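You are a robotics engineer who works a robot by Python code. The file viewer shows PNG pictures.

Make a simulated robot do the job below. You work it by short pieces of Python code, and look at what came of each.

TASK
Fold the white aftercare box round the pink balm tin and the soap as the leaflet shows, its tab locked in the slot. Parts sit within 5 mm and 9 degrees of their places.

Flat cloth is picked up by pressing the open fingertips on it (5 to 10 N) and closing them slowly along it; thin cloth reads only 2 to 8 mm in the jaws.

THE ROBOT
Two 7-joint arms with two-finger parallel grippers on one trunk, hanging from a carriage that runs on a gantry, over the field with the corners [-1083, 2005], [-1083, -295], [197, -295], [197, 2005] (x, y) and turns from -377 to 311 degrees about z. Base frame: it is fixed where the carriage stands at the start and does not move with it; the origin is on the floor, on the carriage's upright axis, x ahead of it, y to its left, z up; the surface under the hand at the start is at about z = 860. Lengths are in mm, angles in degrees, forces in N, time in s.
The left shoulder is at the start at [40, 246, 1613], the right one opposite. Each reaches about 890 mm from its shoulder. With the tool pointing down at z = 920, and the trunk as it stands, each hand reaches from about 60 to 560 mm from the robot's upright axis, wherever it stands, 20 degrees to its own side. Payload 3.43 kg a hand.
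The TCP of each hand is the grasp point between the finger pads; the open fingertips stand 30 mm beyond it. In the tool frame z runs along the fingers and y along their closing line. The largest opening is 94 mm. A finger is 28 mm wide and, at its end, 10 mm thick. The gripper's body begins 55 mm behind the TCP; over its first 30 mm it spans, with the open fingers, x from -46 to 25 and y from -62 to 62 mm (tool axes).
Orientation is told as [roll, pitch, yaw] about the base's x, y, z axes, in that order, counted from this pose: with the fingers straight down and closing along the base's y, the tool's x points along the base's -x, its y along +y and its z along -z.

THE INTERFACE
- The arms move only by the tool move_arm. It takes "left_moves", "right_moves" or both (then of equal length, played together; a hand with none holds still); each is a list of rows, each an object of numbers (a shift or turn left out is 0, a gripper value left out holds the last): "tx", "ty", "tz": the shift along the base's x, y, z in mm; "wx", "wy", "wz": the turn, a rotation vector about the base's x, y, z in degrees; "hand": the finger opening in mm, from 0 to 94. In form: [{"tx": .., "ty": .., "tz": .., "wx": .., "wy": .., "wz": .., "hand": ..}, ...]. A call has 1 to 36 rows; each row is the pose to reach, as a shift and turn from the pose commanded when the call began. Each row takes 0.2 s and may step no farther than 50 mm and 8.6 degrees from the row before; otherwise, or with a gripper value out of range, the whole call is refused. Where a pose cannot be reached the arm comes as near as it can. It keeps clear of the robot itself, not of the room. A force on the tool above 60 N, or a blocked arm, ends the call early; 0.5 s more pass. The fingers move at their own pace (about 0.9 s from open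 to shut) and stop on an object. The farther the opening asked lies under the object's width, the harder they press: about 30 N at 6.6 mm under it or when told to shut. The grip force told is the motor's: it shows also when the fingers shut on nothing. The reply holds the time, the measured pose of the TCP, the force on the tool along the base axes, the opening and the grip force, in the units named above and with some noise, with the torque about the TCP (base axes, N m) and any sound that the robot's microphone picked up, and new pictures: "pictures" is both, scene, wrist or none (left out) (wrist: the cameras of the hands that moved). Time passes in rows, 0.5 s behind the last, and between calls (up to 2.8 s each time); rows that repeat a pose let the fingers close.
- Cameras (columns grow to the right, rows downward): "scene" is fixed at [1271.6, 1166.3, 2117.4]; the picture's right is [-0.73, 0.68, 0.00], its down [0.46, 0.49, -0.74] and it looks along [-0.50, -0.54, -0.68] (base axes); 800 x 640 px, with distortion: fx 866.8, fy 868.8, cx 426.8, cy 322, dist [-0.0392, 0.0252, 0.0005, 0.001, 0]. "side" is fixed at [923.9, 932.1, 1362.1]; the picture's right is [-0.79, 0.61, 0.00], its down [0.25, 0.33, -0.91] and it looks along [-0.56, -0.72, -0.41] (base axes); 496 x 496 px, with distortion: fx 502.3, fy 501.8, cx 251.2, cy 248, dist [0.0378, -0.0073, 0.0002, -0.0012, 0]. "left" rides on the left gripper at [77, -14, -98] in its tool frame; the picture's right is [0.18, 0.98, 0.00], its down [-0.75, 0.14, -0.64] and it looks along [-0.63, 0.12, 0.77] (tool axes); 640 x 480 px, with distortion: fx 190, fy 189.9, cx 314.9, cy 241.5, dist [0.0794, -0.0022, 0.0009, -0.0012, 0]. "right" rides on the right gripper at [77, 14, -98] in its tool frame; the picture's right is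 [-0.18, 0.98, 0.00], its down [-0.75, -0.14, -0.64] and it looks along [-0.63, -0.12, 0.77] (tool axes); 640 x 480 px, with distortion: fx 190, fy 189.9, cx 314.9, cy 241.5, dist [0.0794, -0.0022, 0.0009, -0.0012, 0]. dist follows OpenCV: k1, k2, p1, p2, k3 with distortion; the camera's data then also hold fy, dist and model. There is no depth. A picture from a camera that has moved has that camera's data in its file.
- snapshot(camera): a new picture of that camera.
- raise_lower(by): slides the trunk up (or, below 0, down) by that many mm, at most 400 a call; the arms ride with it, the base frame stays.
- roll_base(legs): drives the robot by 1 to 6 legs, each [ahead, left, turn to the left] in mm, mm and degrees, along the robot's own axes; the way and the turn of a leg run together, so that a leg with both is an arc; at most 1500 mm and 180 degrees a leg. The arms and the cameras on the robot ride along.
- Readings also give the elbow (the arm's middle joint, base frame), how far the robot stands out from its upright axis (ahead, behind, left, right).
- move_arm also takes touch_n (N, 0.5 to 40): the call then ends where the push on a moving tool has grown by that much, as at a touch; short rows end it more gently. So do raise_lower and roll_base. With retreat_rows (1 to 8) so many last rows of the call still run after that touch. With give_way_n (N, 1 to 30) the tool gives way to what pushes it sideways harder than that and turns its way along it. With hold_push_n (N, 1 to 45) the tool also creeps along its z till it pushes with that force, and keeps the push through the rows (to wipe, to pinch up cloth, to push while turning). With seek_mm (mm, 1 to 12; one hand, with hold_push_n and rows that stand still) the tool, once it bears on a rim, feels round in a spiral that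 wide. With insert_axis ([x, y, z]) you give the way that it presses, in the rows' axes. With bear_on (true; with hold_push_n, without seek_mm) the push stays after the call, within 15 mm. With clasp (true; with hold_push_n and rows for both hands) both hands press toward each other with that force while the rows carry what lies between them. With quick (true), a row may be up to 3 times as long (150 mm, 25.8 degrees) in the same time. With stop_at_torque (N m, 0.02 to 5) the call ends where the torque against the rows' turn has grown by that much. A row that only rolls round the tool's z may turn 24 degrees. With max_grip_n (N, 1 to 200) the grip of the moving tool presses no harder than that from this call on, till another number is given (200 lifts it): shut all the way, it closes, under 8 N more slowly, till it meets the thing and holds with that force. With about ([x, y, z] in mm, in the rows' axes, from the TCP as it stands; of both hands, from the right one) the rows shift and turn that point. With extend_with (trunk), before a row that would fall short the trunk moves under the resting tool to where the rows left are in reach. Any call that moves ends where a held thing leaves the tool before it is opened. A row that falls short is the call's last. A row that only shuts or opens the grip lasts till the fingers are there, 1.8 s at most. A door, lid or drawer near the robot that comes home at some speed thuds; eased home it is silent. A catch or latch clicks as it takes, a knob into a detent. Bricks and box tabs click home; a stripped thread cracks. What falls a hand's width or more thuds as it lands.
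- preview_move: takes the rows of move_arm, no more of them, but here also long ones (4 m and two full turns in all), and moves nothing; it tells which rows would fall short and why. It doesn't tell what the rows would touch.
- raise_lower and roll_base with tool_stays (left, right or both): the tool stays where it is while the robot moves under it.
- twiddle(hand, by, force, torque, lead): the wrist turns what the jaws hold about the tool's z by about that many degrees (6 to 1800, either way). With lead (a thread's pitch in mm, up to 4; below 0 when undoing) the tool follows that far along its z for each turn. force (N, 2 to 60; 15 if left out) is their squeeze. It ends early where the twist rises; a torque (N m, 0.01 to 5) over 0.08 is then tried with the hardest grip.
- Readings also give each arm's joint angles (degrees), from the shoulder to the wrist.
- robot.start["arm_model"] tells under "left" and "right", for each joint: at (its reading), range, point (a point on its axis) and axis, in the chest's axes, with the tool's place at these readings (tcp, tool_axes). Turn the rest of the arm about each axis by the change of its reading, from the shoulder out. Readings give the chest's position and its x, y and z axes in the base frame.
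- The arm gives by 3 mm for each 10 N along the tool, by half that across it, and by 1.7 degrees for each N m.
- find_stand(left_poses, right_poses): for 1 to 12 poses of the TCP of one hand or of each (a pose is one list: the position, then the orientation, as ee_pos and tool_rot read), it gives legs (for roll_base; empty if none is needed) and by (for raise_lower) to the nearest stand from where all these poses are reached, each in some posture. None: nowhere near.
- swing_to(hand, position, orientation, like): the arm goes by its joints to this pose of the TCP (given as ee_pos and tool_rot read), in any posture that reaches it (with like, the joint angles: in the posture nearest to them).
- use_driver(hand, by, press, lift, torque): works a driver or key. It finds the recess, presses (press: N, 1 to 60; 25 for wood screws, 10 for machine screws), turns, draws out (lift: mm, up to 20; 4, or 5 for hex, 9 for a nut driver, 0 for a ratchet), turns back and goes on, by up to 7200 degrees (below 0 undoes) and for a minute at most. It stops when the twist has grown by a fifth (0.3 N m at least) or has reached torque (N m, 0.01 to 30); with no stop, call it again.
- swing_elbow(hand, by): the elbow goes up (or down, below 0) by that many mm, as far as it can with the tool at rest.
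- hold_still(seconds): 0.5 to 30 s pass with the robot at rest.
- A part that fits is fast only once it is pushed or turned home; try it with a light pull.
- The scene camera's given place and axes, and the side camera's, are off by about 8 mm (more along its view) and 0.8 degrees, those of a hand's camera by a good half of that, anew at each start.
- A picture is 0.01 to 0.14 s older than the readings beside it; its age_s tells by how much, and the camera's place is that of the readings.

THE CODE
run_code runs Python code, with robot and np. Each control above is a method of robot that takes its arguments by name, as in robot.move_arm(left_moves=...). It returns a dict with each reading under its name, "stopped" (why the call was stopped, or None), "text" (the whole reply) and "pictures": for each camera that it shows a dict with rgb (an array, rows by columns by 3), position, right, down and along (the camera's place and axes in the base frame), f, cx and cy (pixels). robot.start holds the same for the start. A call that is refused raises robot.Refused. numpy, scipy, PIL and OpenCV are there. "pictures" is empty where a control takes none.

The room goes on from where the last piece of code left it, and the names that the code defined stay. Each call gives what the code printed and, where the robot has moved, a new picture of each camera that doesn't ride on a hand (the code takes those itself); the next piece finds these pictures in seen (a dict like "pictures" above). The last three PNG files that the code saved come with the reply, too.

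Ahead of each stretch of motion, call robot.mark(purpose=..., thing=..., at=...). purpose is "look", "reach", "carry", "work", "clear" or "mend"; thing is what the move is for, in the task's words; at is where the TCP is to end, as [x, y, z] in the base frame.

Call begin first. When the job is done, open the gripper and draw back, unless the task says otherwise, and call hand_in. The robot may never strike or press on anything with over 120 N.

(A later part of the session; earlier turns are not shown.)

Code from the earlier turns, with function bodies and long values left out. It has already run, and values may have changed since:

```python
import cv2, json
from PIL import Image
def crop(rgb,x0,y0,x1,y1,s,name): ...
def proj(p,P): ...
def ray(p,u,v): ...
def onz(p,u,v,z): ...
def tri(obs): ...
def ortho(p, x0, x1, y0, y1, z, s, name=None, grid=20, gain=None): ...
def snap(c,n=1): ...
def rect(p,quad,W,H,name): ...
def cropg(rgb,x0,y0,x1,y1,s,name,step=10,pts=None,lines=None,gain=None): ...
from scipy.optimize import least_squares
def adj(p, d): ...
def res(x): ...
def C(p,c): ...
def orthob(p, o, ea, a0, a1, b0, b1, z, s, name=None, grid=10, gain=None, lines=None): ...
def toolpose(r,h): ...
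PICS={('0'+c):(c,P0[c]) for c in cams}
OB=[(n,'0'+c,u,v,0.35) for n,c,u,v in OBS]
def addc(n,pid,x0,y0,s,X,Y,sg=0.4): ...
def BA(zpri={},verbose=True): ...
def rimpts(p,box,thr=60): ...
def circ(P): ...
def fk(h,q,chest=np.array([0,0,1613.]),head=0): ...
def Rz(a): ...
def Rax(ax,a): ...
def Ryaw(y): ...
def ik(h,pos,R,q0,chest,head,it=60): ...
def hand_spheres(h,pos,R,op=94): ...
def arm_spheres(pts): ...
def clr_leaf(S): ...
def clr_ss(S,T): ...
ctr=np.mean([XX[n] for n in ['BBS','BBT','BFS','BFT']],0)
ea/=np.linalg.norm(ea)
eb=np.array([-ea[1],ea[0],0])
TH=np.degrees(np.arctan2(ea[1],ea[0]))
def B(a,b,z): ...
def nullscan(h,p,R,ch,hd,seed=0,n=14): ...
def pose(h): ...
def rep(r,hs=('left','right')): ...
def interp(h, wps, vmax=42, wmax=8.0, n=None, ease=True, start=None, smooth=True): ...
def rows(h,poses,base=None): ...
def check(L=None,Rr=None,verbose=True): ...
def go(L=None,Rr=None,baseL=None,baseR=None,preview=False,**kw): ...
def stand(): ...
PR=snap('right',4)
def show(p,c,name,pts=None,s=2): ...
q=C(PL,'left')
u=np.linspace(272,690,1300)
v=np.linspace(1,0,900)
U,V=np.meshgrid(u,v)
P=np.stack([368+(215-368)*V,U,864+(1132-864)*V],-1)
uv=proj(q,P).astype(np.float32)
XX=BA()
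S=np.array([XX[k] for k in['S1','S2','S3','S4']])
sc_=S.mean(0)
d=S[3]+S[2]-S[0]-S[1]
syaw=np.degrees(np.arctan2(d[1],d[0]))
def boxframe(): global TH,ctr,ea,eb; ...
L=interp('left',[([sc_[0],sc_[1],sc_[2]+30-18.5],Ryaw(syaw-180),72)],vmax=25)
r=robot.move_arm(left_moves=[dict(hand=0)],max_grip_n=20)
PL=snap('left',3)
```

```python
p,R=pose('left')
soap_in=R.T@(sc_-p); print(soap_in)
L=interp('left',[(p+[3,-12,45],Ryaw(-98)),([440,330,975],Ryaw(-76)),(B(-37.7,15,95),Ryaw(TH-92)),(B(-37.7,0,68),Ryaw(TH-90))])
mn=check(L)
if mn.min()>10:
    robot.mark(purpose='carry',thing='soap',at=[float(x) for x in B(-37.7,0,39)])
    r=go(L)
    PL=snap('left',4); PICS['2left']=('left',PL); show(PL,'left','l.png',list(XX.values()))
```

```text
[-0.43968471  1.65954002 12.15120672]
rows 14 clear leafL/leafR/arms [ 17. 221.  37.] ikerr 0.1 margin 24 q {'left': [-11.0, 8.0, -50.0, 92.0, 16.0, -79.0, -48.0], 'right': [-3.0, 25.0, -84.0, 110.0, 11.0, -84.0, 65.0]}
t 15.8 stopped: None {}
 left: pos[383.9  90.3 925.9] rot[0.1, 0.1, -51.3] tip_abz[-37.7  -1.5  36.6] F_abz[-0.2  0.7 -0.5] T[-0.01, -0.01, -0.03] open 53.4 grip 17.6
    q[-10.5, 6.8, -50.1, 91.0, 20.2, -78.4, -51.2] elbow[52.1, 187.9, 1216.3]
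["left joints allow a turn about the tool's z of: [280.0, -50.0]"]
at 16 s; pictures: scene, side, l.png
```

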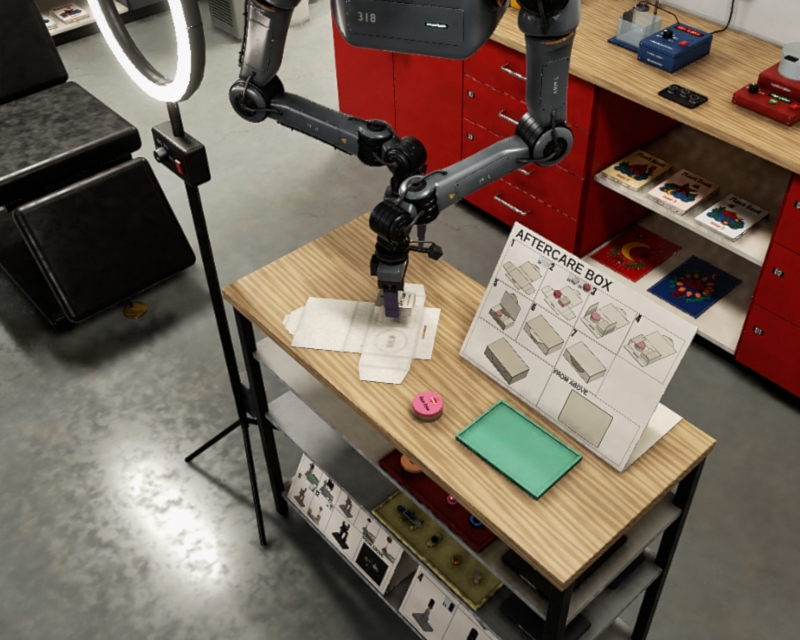

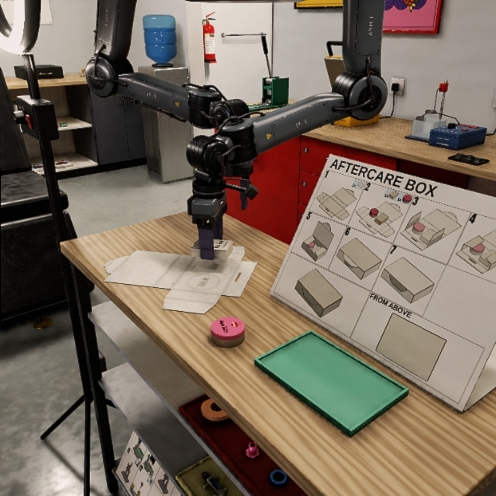

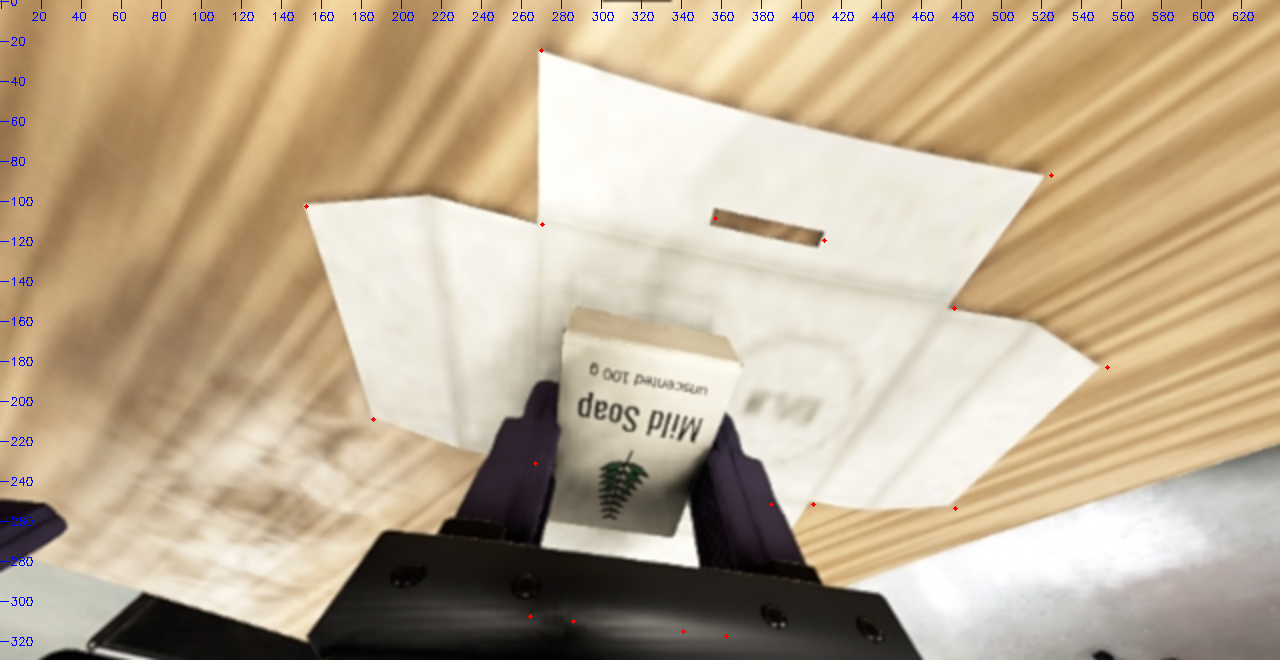

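```python
cropg(PL['rgb'],140,15,380,275,5,'l.png',step=10,gain=(60,255))
cropg(PL['rgb'],340,70,570,275,5,'l2.png',step=10,gain=(60,255))
orthob(C(PL,'left'),ctr,ea,-165,165,-70,100,ctr[2],4,'ob_l.png',gain=(170,255))
```

```text
at 16 s; pictures: l.png, l2.png, ob_l.png
```

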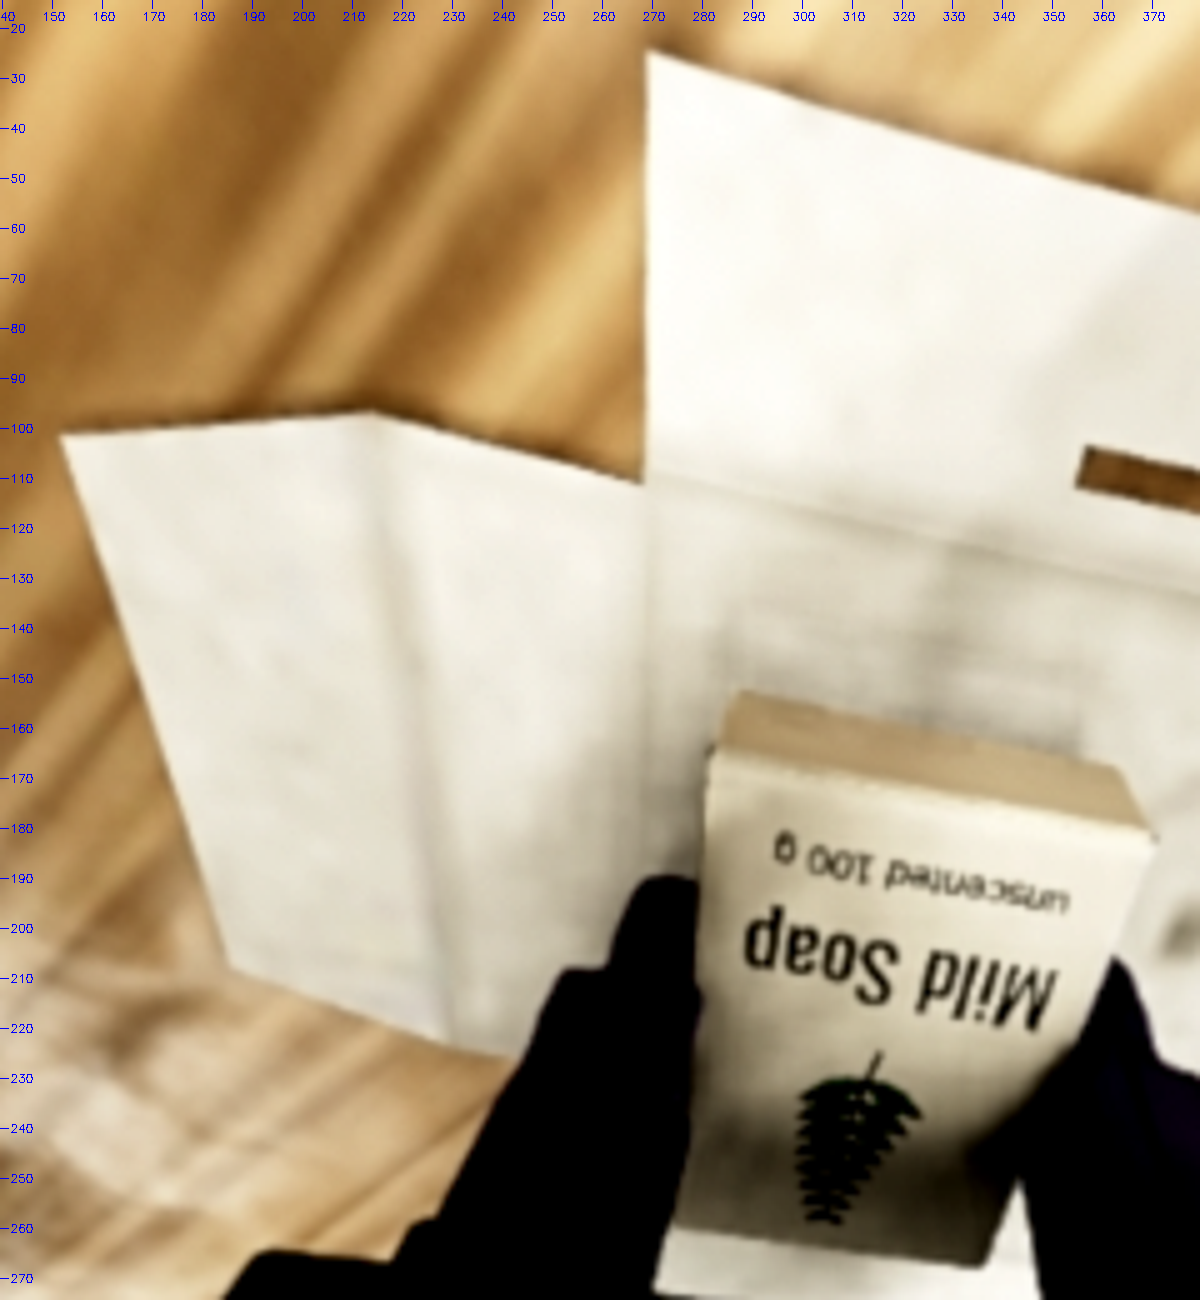

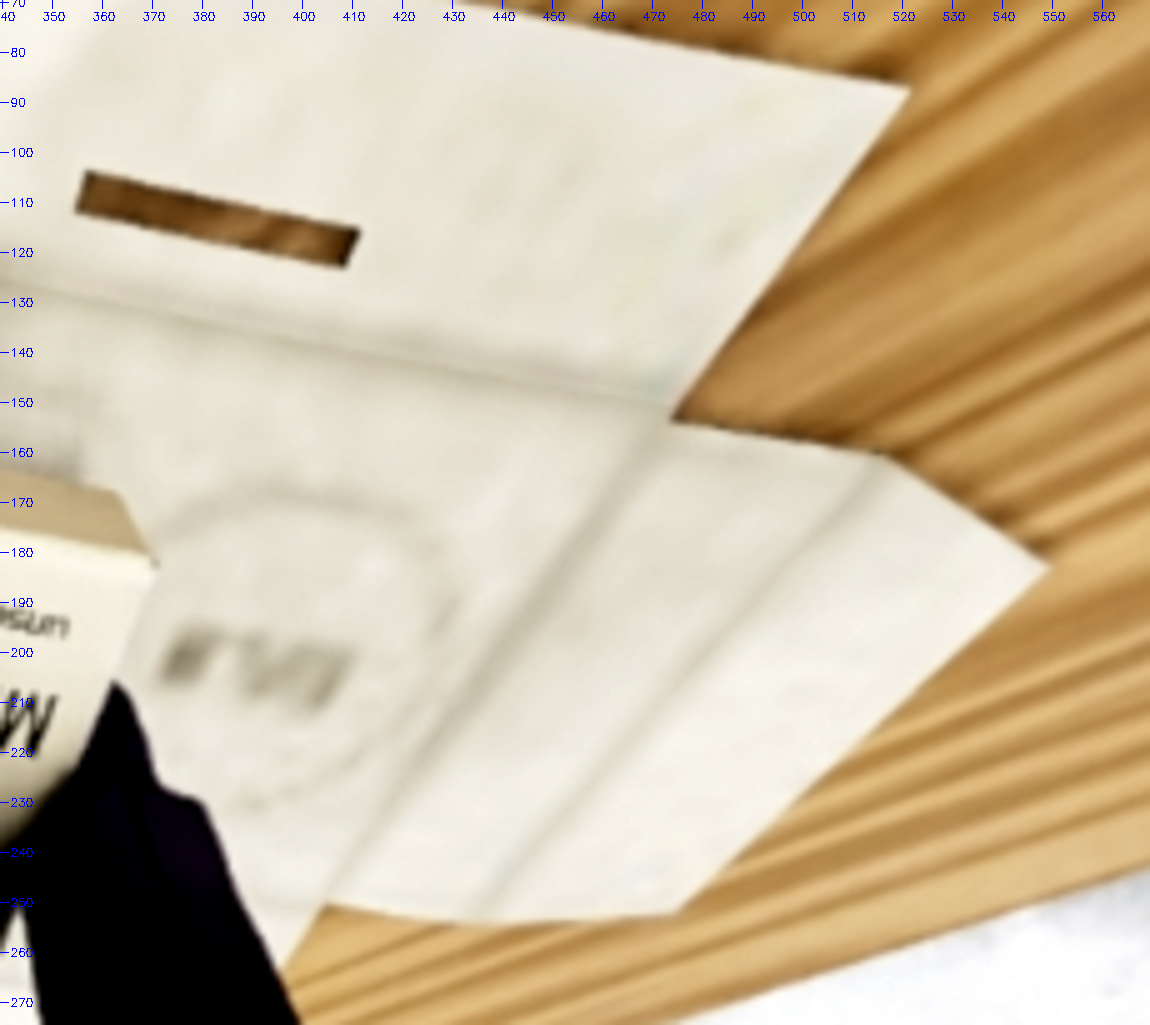

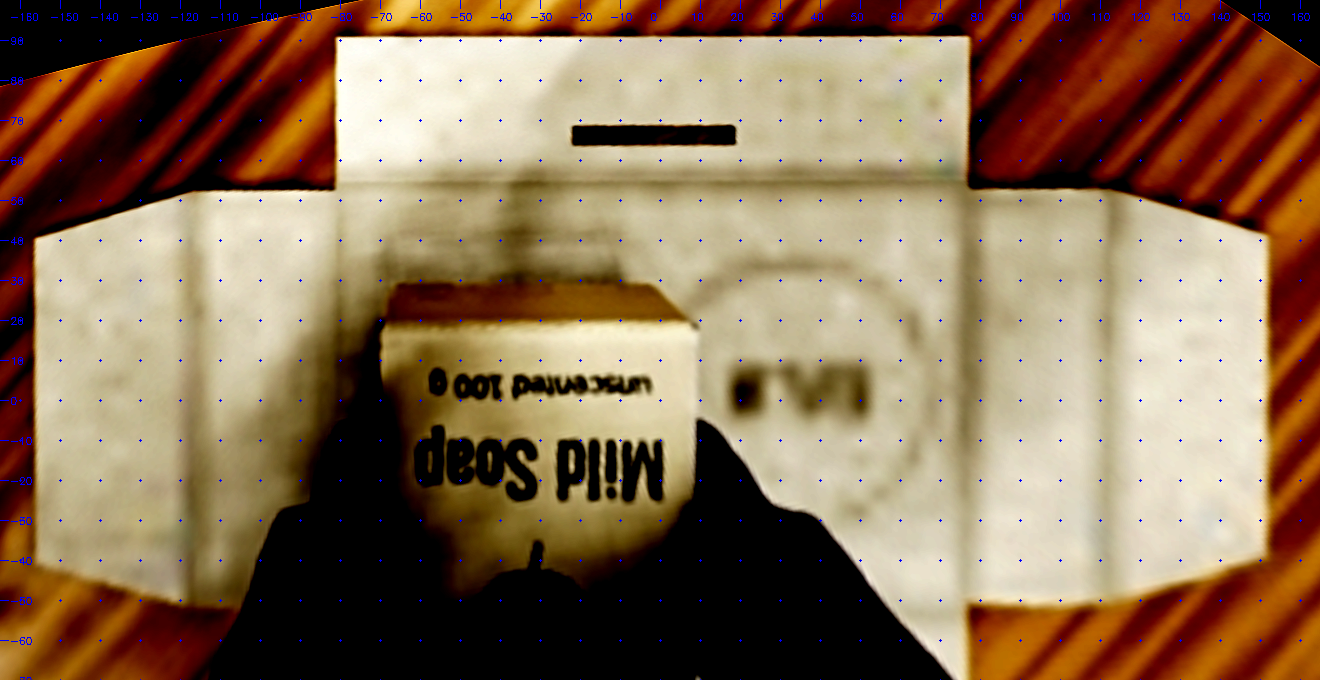

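```python
for n,(X,Y) in dict(FS=(646,47),BFS=(644,486),DSF=(59,435),DSB=(230,967),SlS=(1080,467)).items(): addc(n,'2left',140,15,5,X,Y,0.6)
for n,(X,Y) in dict(FT=(912,88),BFT=(670,421),DTF=(1053,568),DTB=(677,913),BBT=(326,903),SlT=(353,248)).items(): addc(n,'2left',340,70,5,X,Y,0.6)
XX=BA(); boxframe()
q=C(PL,'left'); p,R=pose('left'); ztop=p[2]-12.15
for X,Y in [(708,750),(1158,834),(984,1270)]:
    P=onz(q,140+X/5-.5,15+Y/5-.5,ztop); d=P-ctr; print(np.round([d@ea,d@eb],1),(R.T@(P-p)).round(1))
d=p-ctr; print('tcp',d@ea,d@eb)
for n in ['FS','FT','BFS','BFT','BBS','BBT','DSF','DSB','DTF','DTB','SlS','SlT','LidS','LidT']:
    d=XX[n]-ctr; print(n,np.round([d@ea,d@eb,d[2]],1))
orthob(q,ctr,ea,-165,165,-70,100,ctr[2],4,'ob_l.png',gain=(170,255))
```

```text
46.2636941857398 254 
 [[ -2.48   2.6   -4.67   0.23  -0.45   0.11]
 [ -0.34   2.39 -11.27  -0.1   -0.11   0.03]
 [  0.7   -0.66  -3.36  -0.05  -0.19  -0.62]
 [ -2.57   2.01   1.41   0.26  -0.21   0.11]]
[411.53297006 114.76224373 859.8502219 ] 38.86573505473751
[-63.4  37.8] [ 39.4 -26.7  12.2]
[-9.5 38.2] [39.9 27.2 12.3]
[ -9.9 -41.1] [-39.3  27.   12.1]
tcp -36.86554065496883 -1.7071364439843328
FS [-80.3  91.5   0.5]
FT [79.1 91.6  0.3]
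BFS [-80.   52.9   0.2]
BFT [80.  53.3 -0.4]
BBS [-80.1 -52.9   1. ]
BBT [ 80.1 -53.3  -0.8]
DSF [-155.6   40.9    1.1]
DSB [-155.6  -41.1    1. ]
DTF [155.3  41.5  -0.5]
DTB [155.9 -40.5  -0.7]
SlS [-20.6  66.4   0.8]
SlT [19.9 66.7  0.1]
LidS [ -79.2 -205.5    0.4]
LidT [ 8.080e+01 -2.042e+02  2.000e-01]
at 16 s; pictures: ob_l.png
```

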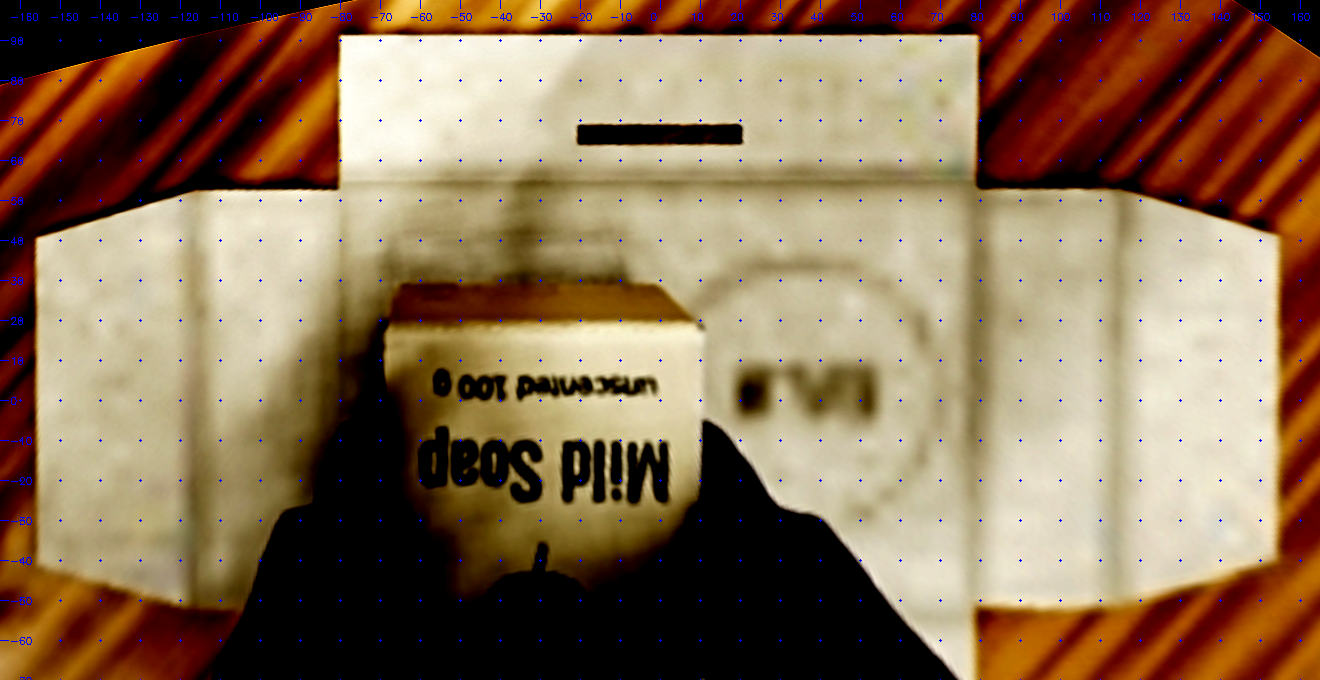

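```python
p,R=pose('left'); tgt=p-1.2*ea+1.5*eb
L=[(tgt+[0,0,-dz],Ryaw(TH-90)) for dz in (5,10,15,20,24,26,27.5,29,30.5,32)]
r=go(L,touch_n=2.5)
PL=snap('left',3); show(PL,'left','l.png',list(XX.values()))
```

```text
t 18.2 stopped: None {}
 left: pos[382.9  91.1 894.1] rot[0.1, 0.1, -51.3] tip_abz[-37.1  -0.4   4.8] F_abz[ 0.2 -0.  -0.8] T[0.0, 0.03, -0.02] open 53.4 grip 17.8
    q[-10.8, 4.6, -47.6, 84.5, 17.7, -73.0, -51.3] elbow[57.5, 178.0, 1215.9]
["left joints allow a turn about the tool's z of: [270.0, -40.0]"]
at 18 s; pictures: scene, side, l.png
```

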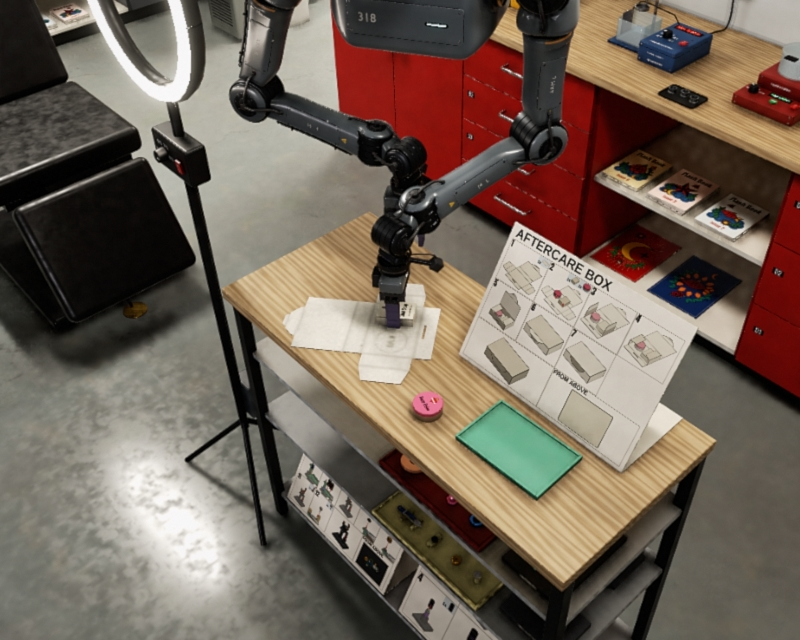

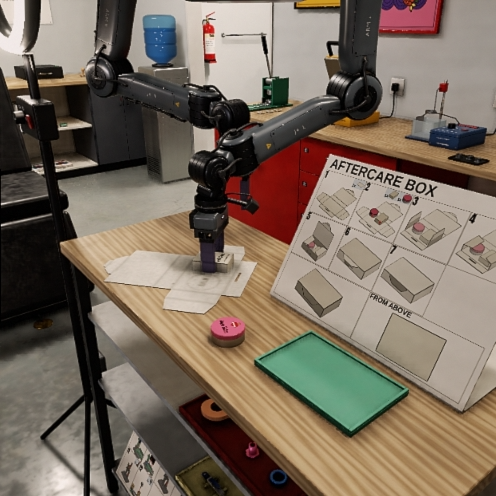

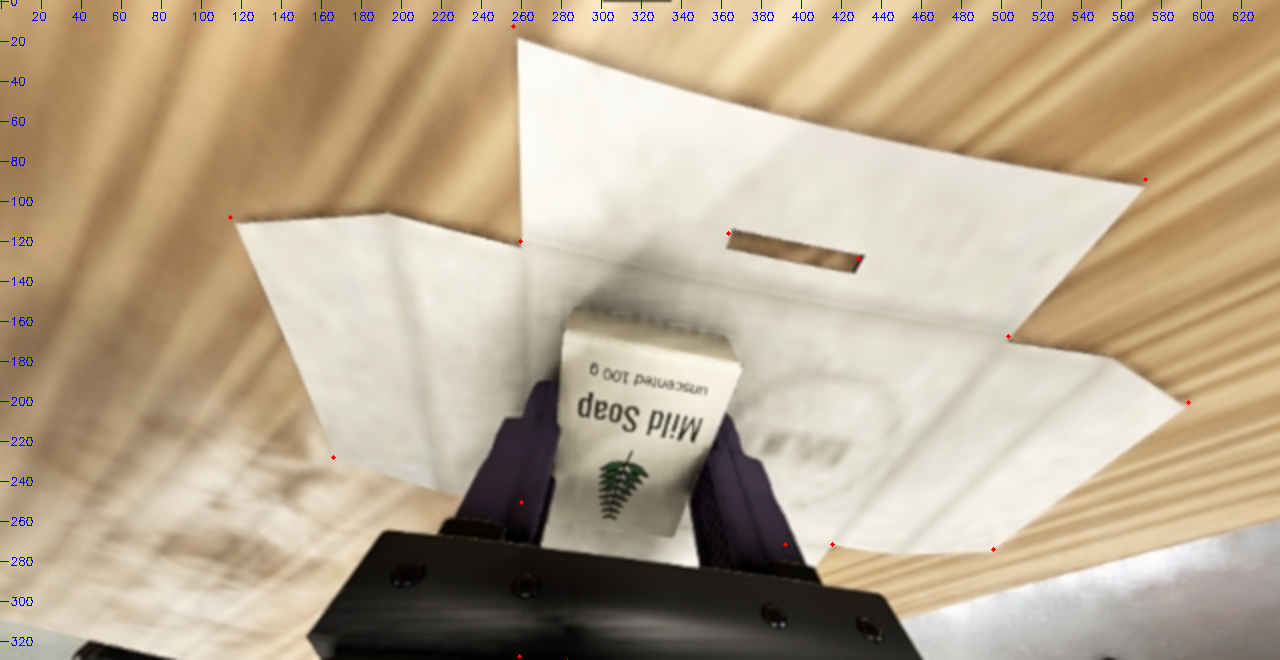

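```python
p,R=pose('left'); tgt=p-0.5*ea+0.6*eb
L=[(tgt+[0,0,-dz],Ryaw(TH-90)) for dz in (1,2,3,4,5,6)]
r=go(L,touch_n=2.5)
PL=snap('left',4); PICS['3left']=('left',PL)
cropg(PL['rgb'],105,10,385,275,4.5,'l.png',step=10,gain=(60,255))
cropg(PL['rgb'],340,80,610,290,4.5,'l2.png',step=10,gain=(60,255))
```

```text
t 19.2 stopped: stopped in row 2 (left hand): the force on the tool changed by as much as was asked; the commanded pose now lies on the row's line, as far along as the tool got {}
 left: pos[382.7  92.6 893.7] rot[-0.2, -0.3, -51.2] tip_abz[-36.5   0.7   4.4] F_abz[-0.1  0.1  1. ] T[-0.02, -0.09, -0.01] open 53.4 grip 17.6
    q[-11.3, 4.3, -46.5, 84.5, 16.9, -72.8, -51.5] elbow[57.0, 173.4, 1216.6]
["left joints allow a turn about the tool's z of: [270.0, -40.0]", "stopped in row 2 (left hand): the force on the tool changed by as much as was asked; the commanded pose now lies on the row's line, as far along as the tool got"]
at 19 s; pictures: scene, side, l.png, l2.png
```

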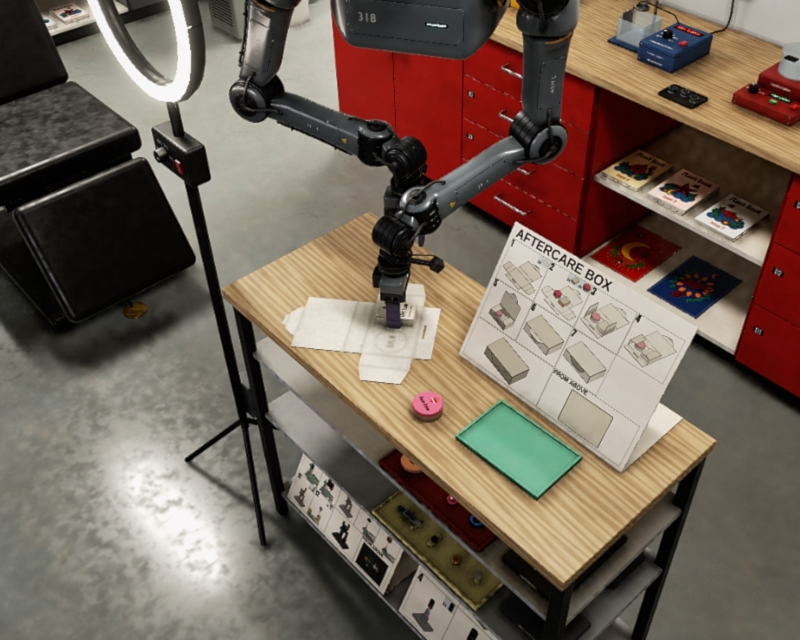

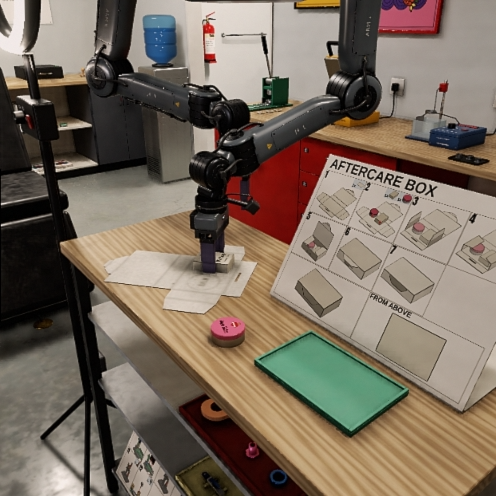

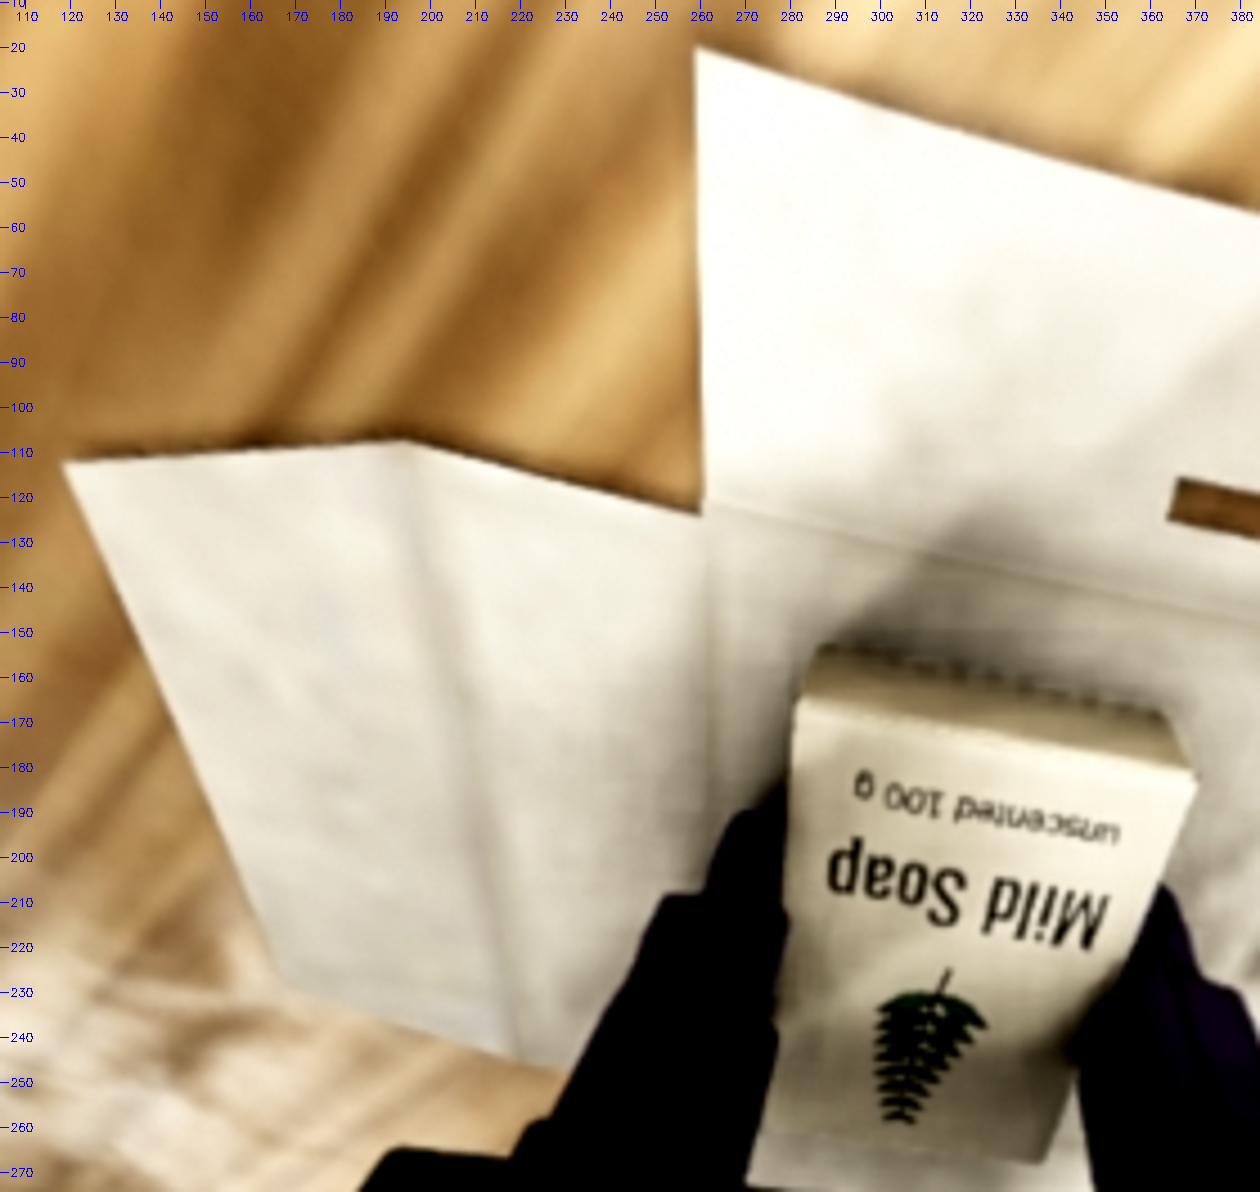

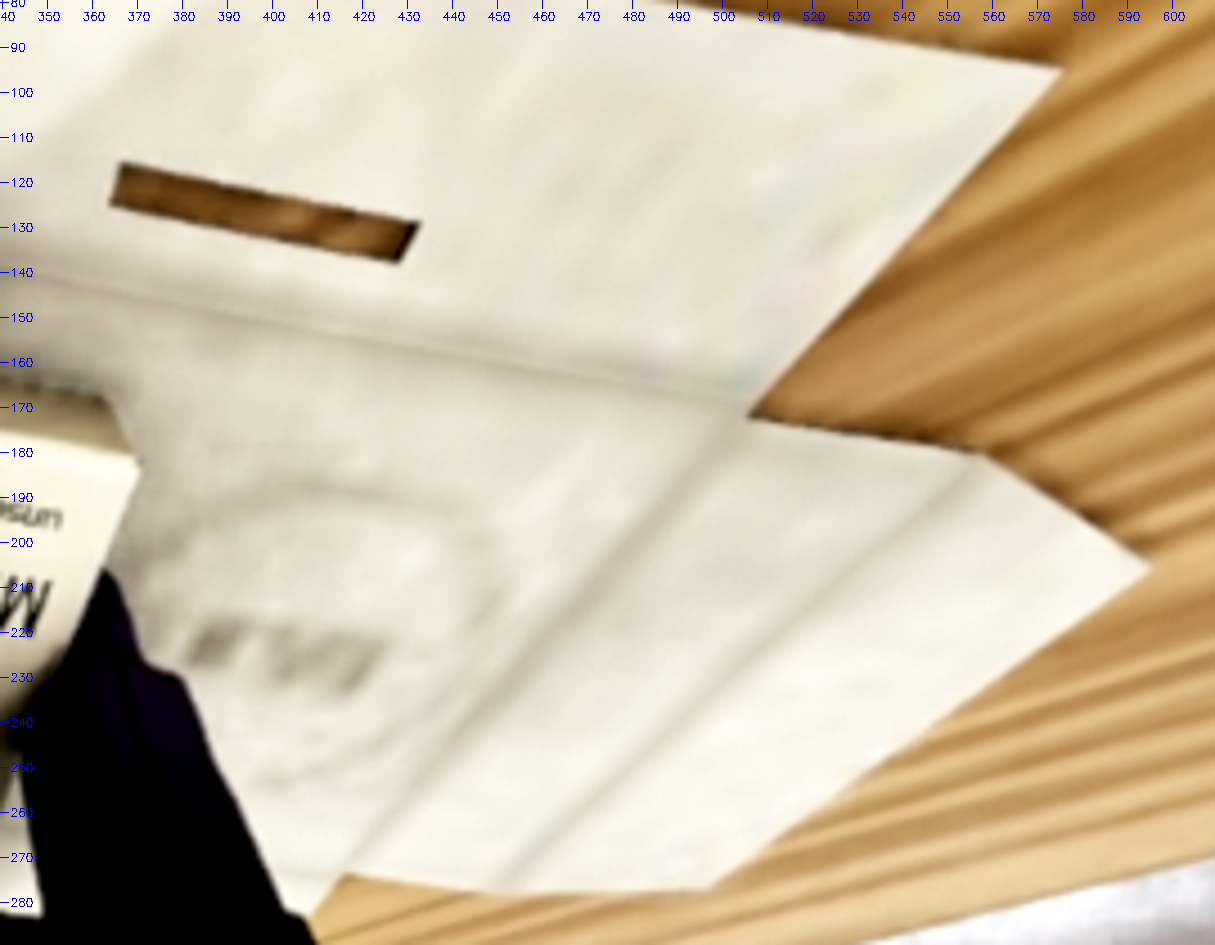

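```python
rs=[robot.snapshot(camera='left') for i in range(6)]
print(rs[0].keys())
for r in rs: print(r['pictures']['left']['position'], r['pictures']['left']['along'], r.get('left_ee_pos'), r.get('left_tool_rot'), r.get('left_ft_force'), r.get('clock'))
MODEL=dict(FS=(-80,91.3),FT=(80,91.3),BFS=(-80,53),BFT=(80,53),BBS=(-80,-53),BBT=(80,-53),DSF=(-155.3,41),DSB=(-155.3,-41),DTF=(155.3,41),DTB=(155.3,-41),SlS=(-20.4,66.4),SlT=(20.4,66.4),LidS=(-80,-204.5),LidT=(80,-204.5))
for n,(X,Y) in dict(FS=(694,44),BFS=(704,516),DSF=(61,462),DSB=(285,986),SlS=(1172,498)).items(): addc(n,'3left',105,10,4.5,X,Y,0.7)
for n,(X,Y) in dict(FT=(1068,66),BFT=(745,418),DTF=(1155,568),DTB=(709,889),BBT=(344,874),SlT=(410,243)).items(): addc(n,'3left',340,80,4.5,X,Y,0.7)
def pnp(pid):
    c,p=PICS[pid]; q=C(p,c); o=[x for x in OB if x[1]==pid and x[0] in MODEL]
    P=np.array([ctr+MODEL[x[0]][0]*ea+MODEL[x[0]][1]*eb for x in o]); uv=np.array([x[2:4] for x in o])
    s=least_squares(lambda d:(proj(adj(q,d),P)-uv).ravel(),np.zeros(6)); print(pid,s.x.round(2),np.abs(s.fun).max().round(2),(adj(q,s.x)['position']-q['position']).round(2)); return adj(q,s.x)
q2=pnp('2left'); q=pnp('3left')
for X,Y in [(818,645),(1163,712)]:
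    d=onz(q,105+X/4.5-.5,10+Y/4.5-.5,ctr[2])-ctr; print('bottom',np.round([d@ea,d@eb],1))
for hz in (22,24):
  for X,Y in [(797,698),(1200,778),(1043,1165)]:
    d=onz(q,105+X/4.5-.5,10+Y/4.5-.5,ctr[2]+hz)-ctr; print('top',hz,np.round([d@ea,d@eb],1))
```

```text
dict_keys(['stopped', 'text', 'taken', 'pictures'])
[324.5 142.6 990.7] [ 0.4879 -0.4217 -0.7643] None None None None
[324.5 142.6 990.7] [ 0.4879 -0.4217 -0.7643] None None None None
[324.5 142.6 990.7] [ 0.4879 -0.4217 -0.7643] None None None None
[324.5 142.6 990.7] [ 0.4879 -0.4217 -0.7643] None None None None
[324.5 142.6 990.7] [ 0.4879 -0.4217 -0.7643] None None None None
[324.5 142.6 990.7] [ 0.4879 -0.4217 -0.7643] None None None None
2left [-0.15 -0.59  0.16 -0.19  0.09  0.17] 0.72 [-0.36  0.12 -0.5 ]
3left [-0.84 -1.73 -1.29 -0.18 -0.01  0.13] 0.88 [-2.19  0.75 -0.12]
bottom [-64.   40.5]
bottom [-11.9  40.9]
top 22 [-64.   40.5]
top 22 [-10.6  40.3]
top 22 [-11.1 -38.3]
top 24 [-63.7  41.2]
top 24 [-11.3  41. ]
top 24 [-11.8 -36.2]
at 19 s; pictures: none, as the robot has not moved
```

```python
ZT=858.0
p,R=pose('left')
tin=np.array([513.5,334.5,883])
L=[(p,R,72),(p,R,72)]+interp('left',[(p+[0,0,40],R,80),((p+tin)/2+[0,0,75],Ryaw(-80),84),([tin[0],tin[1],945],Ryaw(-105),84)])
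mn=check(L)
robot.mark(purpose='reach',thing='pink balm tin',at=[float(tin[0]),float(tin[1]),894])
r=go(L)
PL=snap('left',4); PICS['4left']=('left',PL); show(PL,'left','l.png',list(XX.values()))
q=C(PL,'left')
for z in (881,882,883,884):
    P=np.array([onz(q,u,v,z) for u,v in rimpts(q,(250,100,400,270))]); print(z,circ(P))
```

```text
rows 12 clear leafL/leafR/arms [ 27. 221.  36.] ikerr 0.1 margin 24 q {'left': [11.0, 1.0, -12.0, 70.0, -21.0, -80.0, -104.0], 'right': [-3.0, 25.0, -84.0, 110.0, 11.0, -85.0, 65.0]}
t 22.6 stopped: None {}
 left: pos[512.7 333.7 944.8] rot[-0.1, 0.0, -104.9] tip_abz[216.1 107.   56.8] F_abz[ 0.2 -0.7  0.3] T[0.0, 0.01, 0.01] open 84.4 grip 0.0
    q[11.2, 1.9, -12.5, 69.8, -23.4, -79.6, -100.6] elbow[176.2, 245.6, 1226.0]
["left joints allow a turn about the tool's z of: [190.0, -120.0]"]
881 (array([515.18492456, 334.12404088]), np.float64(29.60556232107403))
882 (array([515.21260084, 334.60906332]), np.float64(29.424654556034245))
883 (array([515.24027712, 335.09408576]), np.float64(29.243746791006387))
884 (array([515.2679534, 335.5791082]), np.float64(29.062839025973904))
at 23 s; pictures: scene, side, l.png
```

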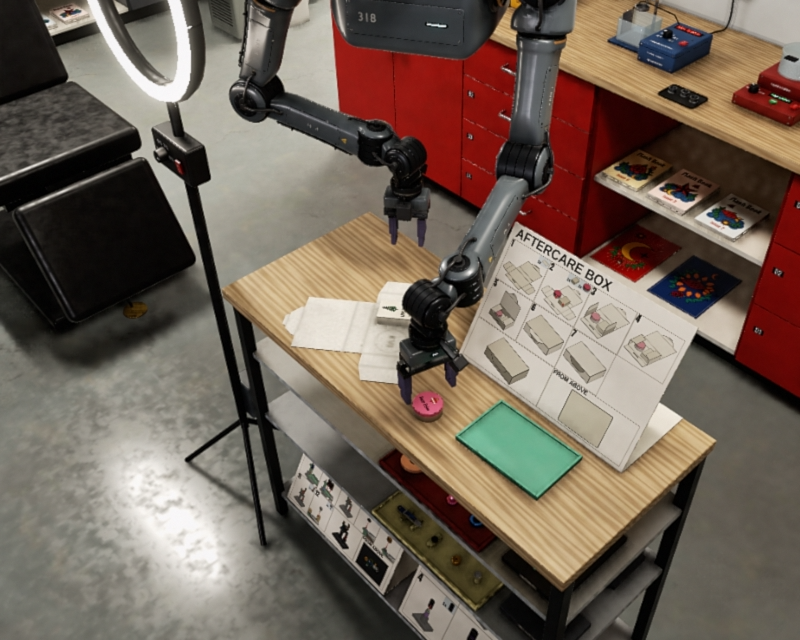

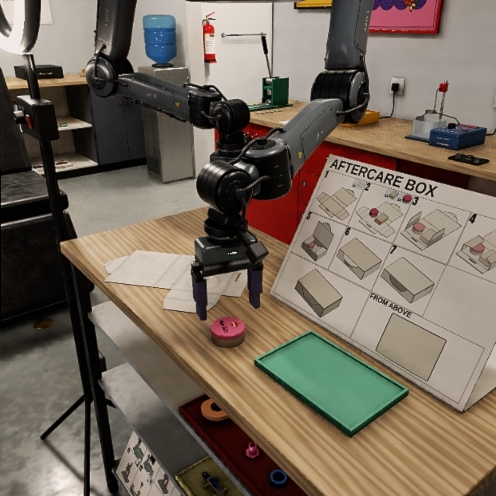

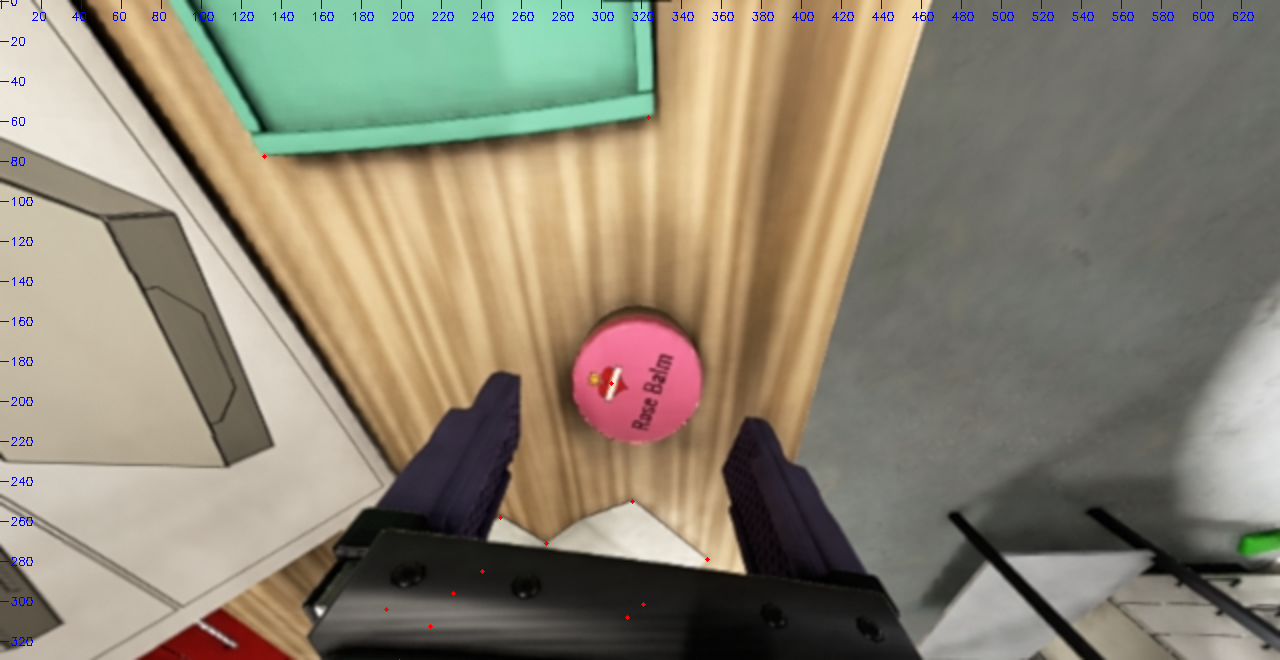

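```python
L=interp('left',[([515.2,334.6,894.5],Ryaw(-105),76)],vmax=22)
r=go(L)
r=robot.move_arm(left_moves=[dict(hand=0)],max_grip_n=18); rep(r,['left'])
pg,Rg=pose('left')
if 55<r['left_opening']<64:
    L=interp('left',[(pg+[-5,-12,35],Ryaw(-108)),((pg+B(37,0,0))/2+[0,0,68],Ryaw(-124)),(B(37,0,62),Ryaw(TH-180))])
    mn=check(L)
    robot.mark(purpose='carry',thing='pink balm tin',at=[float(x) for x in B(37,0,38)])
    r=go(L)
    PL=snap('left',4); PICS['5left']=('left',PL); show(PL,'left','l.png',list(XX.values()))
```

```text
t 24.3 stopped: None {}
 left: pos[513.2 334.8 893.7] rot[0.4, 0.2, -104.9] tip_abz[217.4 107.4   5.7] F_abz[-0.6  0.   0.4] T[0.03, 0.05, 0.02] open 76.5 grip 0.1
    q[14.7, 2.2, -16.2, 57.2, -17.8, -69.4, -103.6] elbow[195.1, 255.9, 1232.6]
["left joints allow a turn about the tool's z of: [190.0, -90.0]"]
t 25.7 stopped: None {}
 left: pos[513.3 335.  893.7] rot[0.3, 0.3, -104.9] tip_abz[217.7 107.6   5.7] F_abz[ 0.2 -0.5 -0.2] T[0.03, 0.01, 0.03] open 58.4 grip 16.0
    q[14.8, 2.2, -16.4, 57.2, -17.8, -69.4, -103.5] elbow[193.2, 259.0, 1236.0]
rows 8 clear leafL/leafR/arms [ 23. 221.  91.] ikerr 0.0 margin 25 q {'left': [0.0, 7.0, -41.0, 83.0, -25.0, -77.0, -106.0], 'right': [-3.0, 25.0, -84.0, 110.0, 11.0, -85.0, 65.0]}
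t 27.8 stopped: None {}
 left: pos[440.1 138.1 922.7] rot[-0.1, 0.0, -141.1] tip_abz[36.9  0.3 34.7] F_abz[-0.6  1.  -0.5] T[0.0, -0.03, 0.03] open 58.4 grip 15.7
    q[0.1, 6.6, -40.8, 83.3, -24.7, -78.1, -106.5] elbow[111.9, 222.1, 1214.2]
["left joints allow a turn about the tool's z of: [180.0, -150.0]"]
at 28 s; pictures: scene, side, l.png
```

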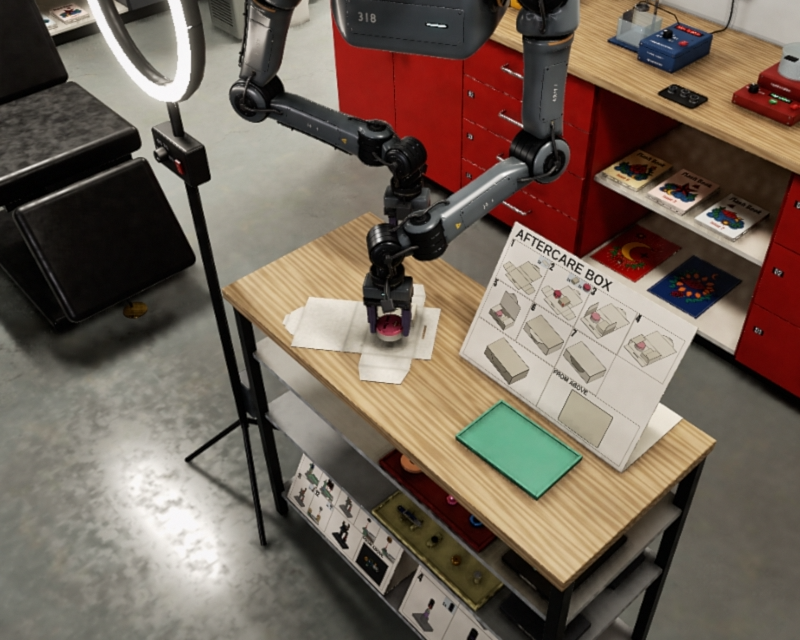

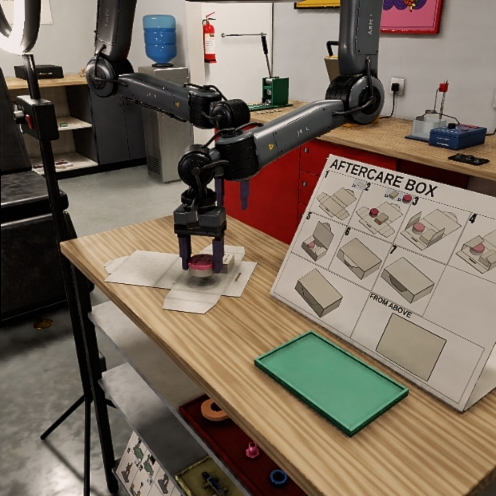

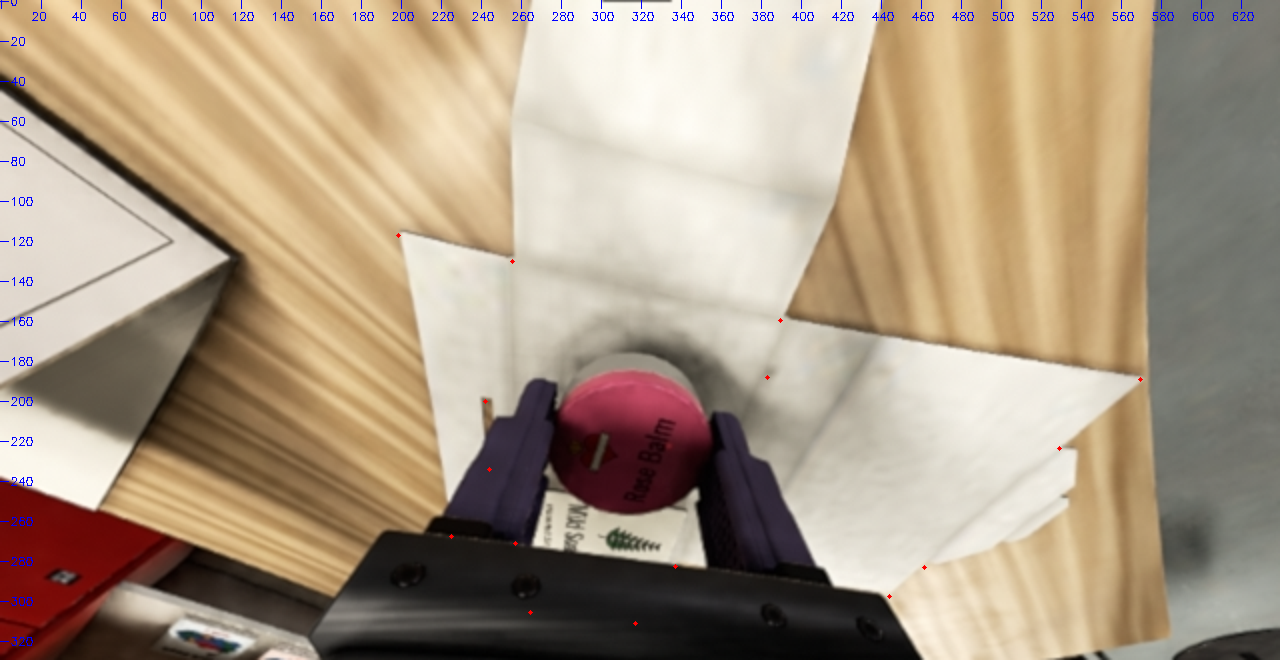

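```python
cropg(PL['rgb'],190,100,400,280,6,'l.png',step=10)
cropg(PL['rgb'],380,140,590,310,6,'l2.png',step=10,gain=(60,255))
```

```text
at 28 s; pictures: l.png, l2.png
```

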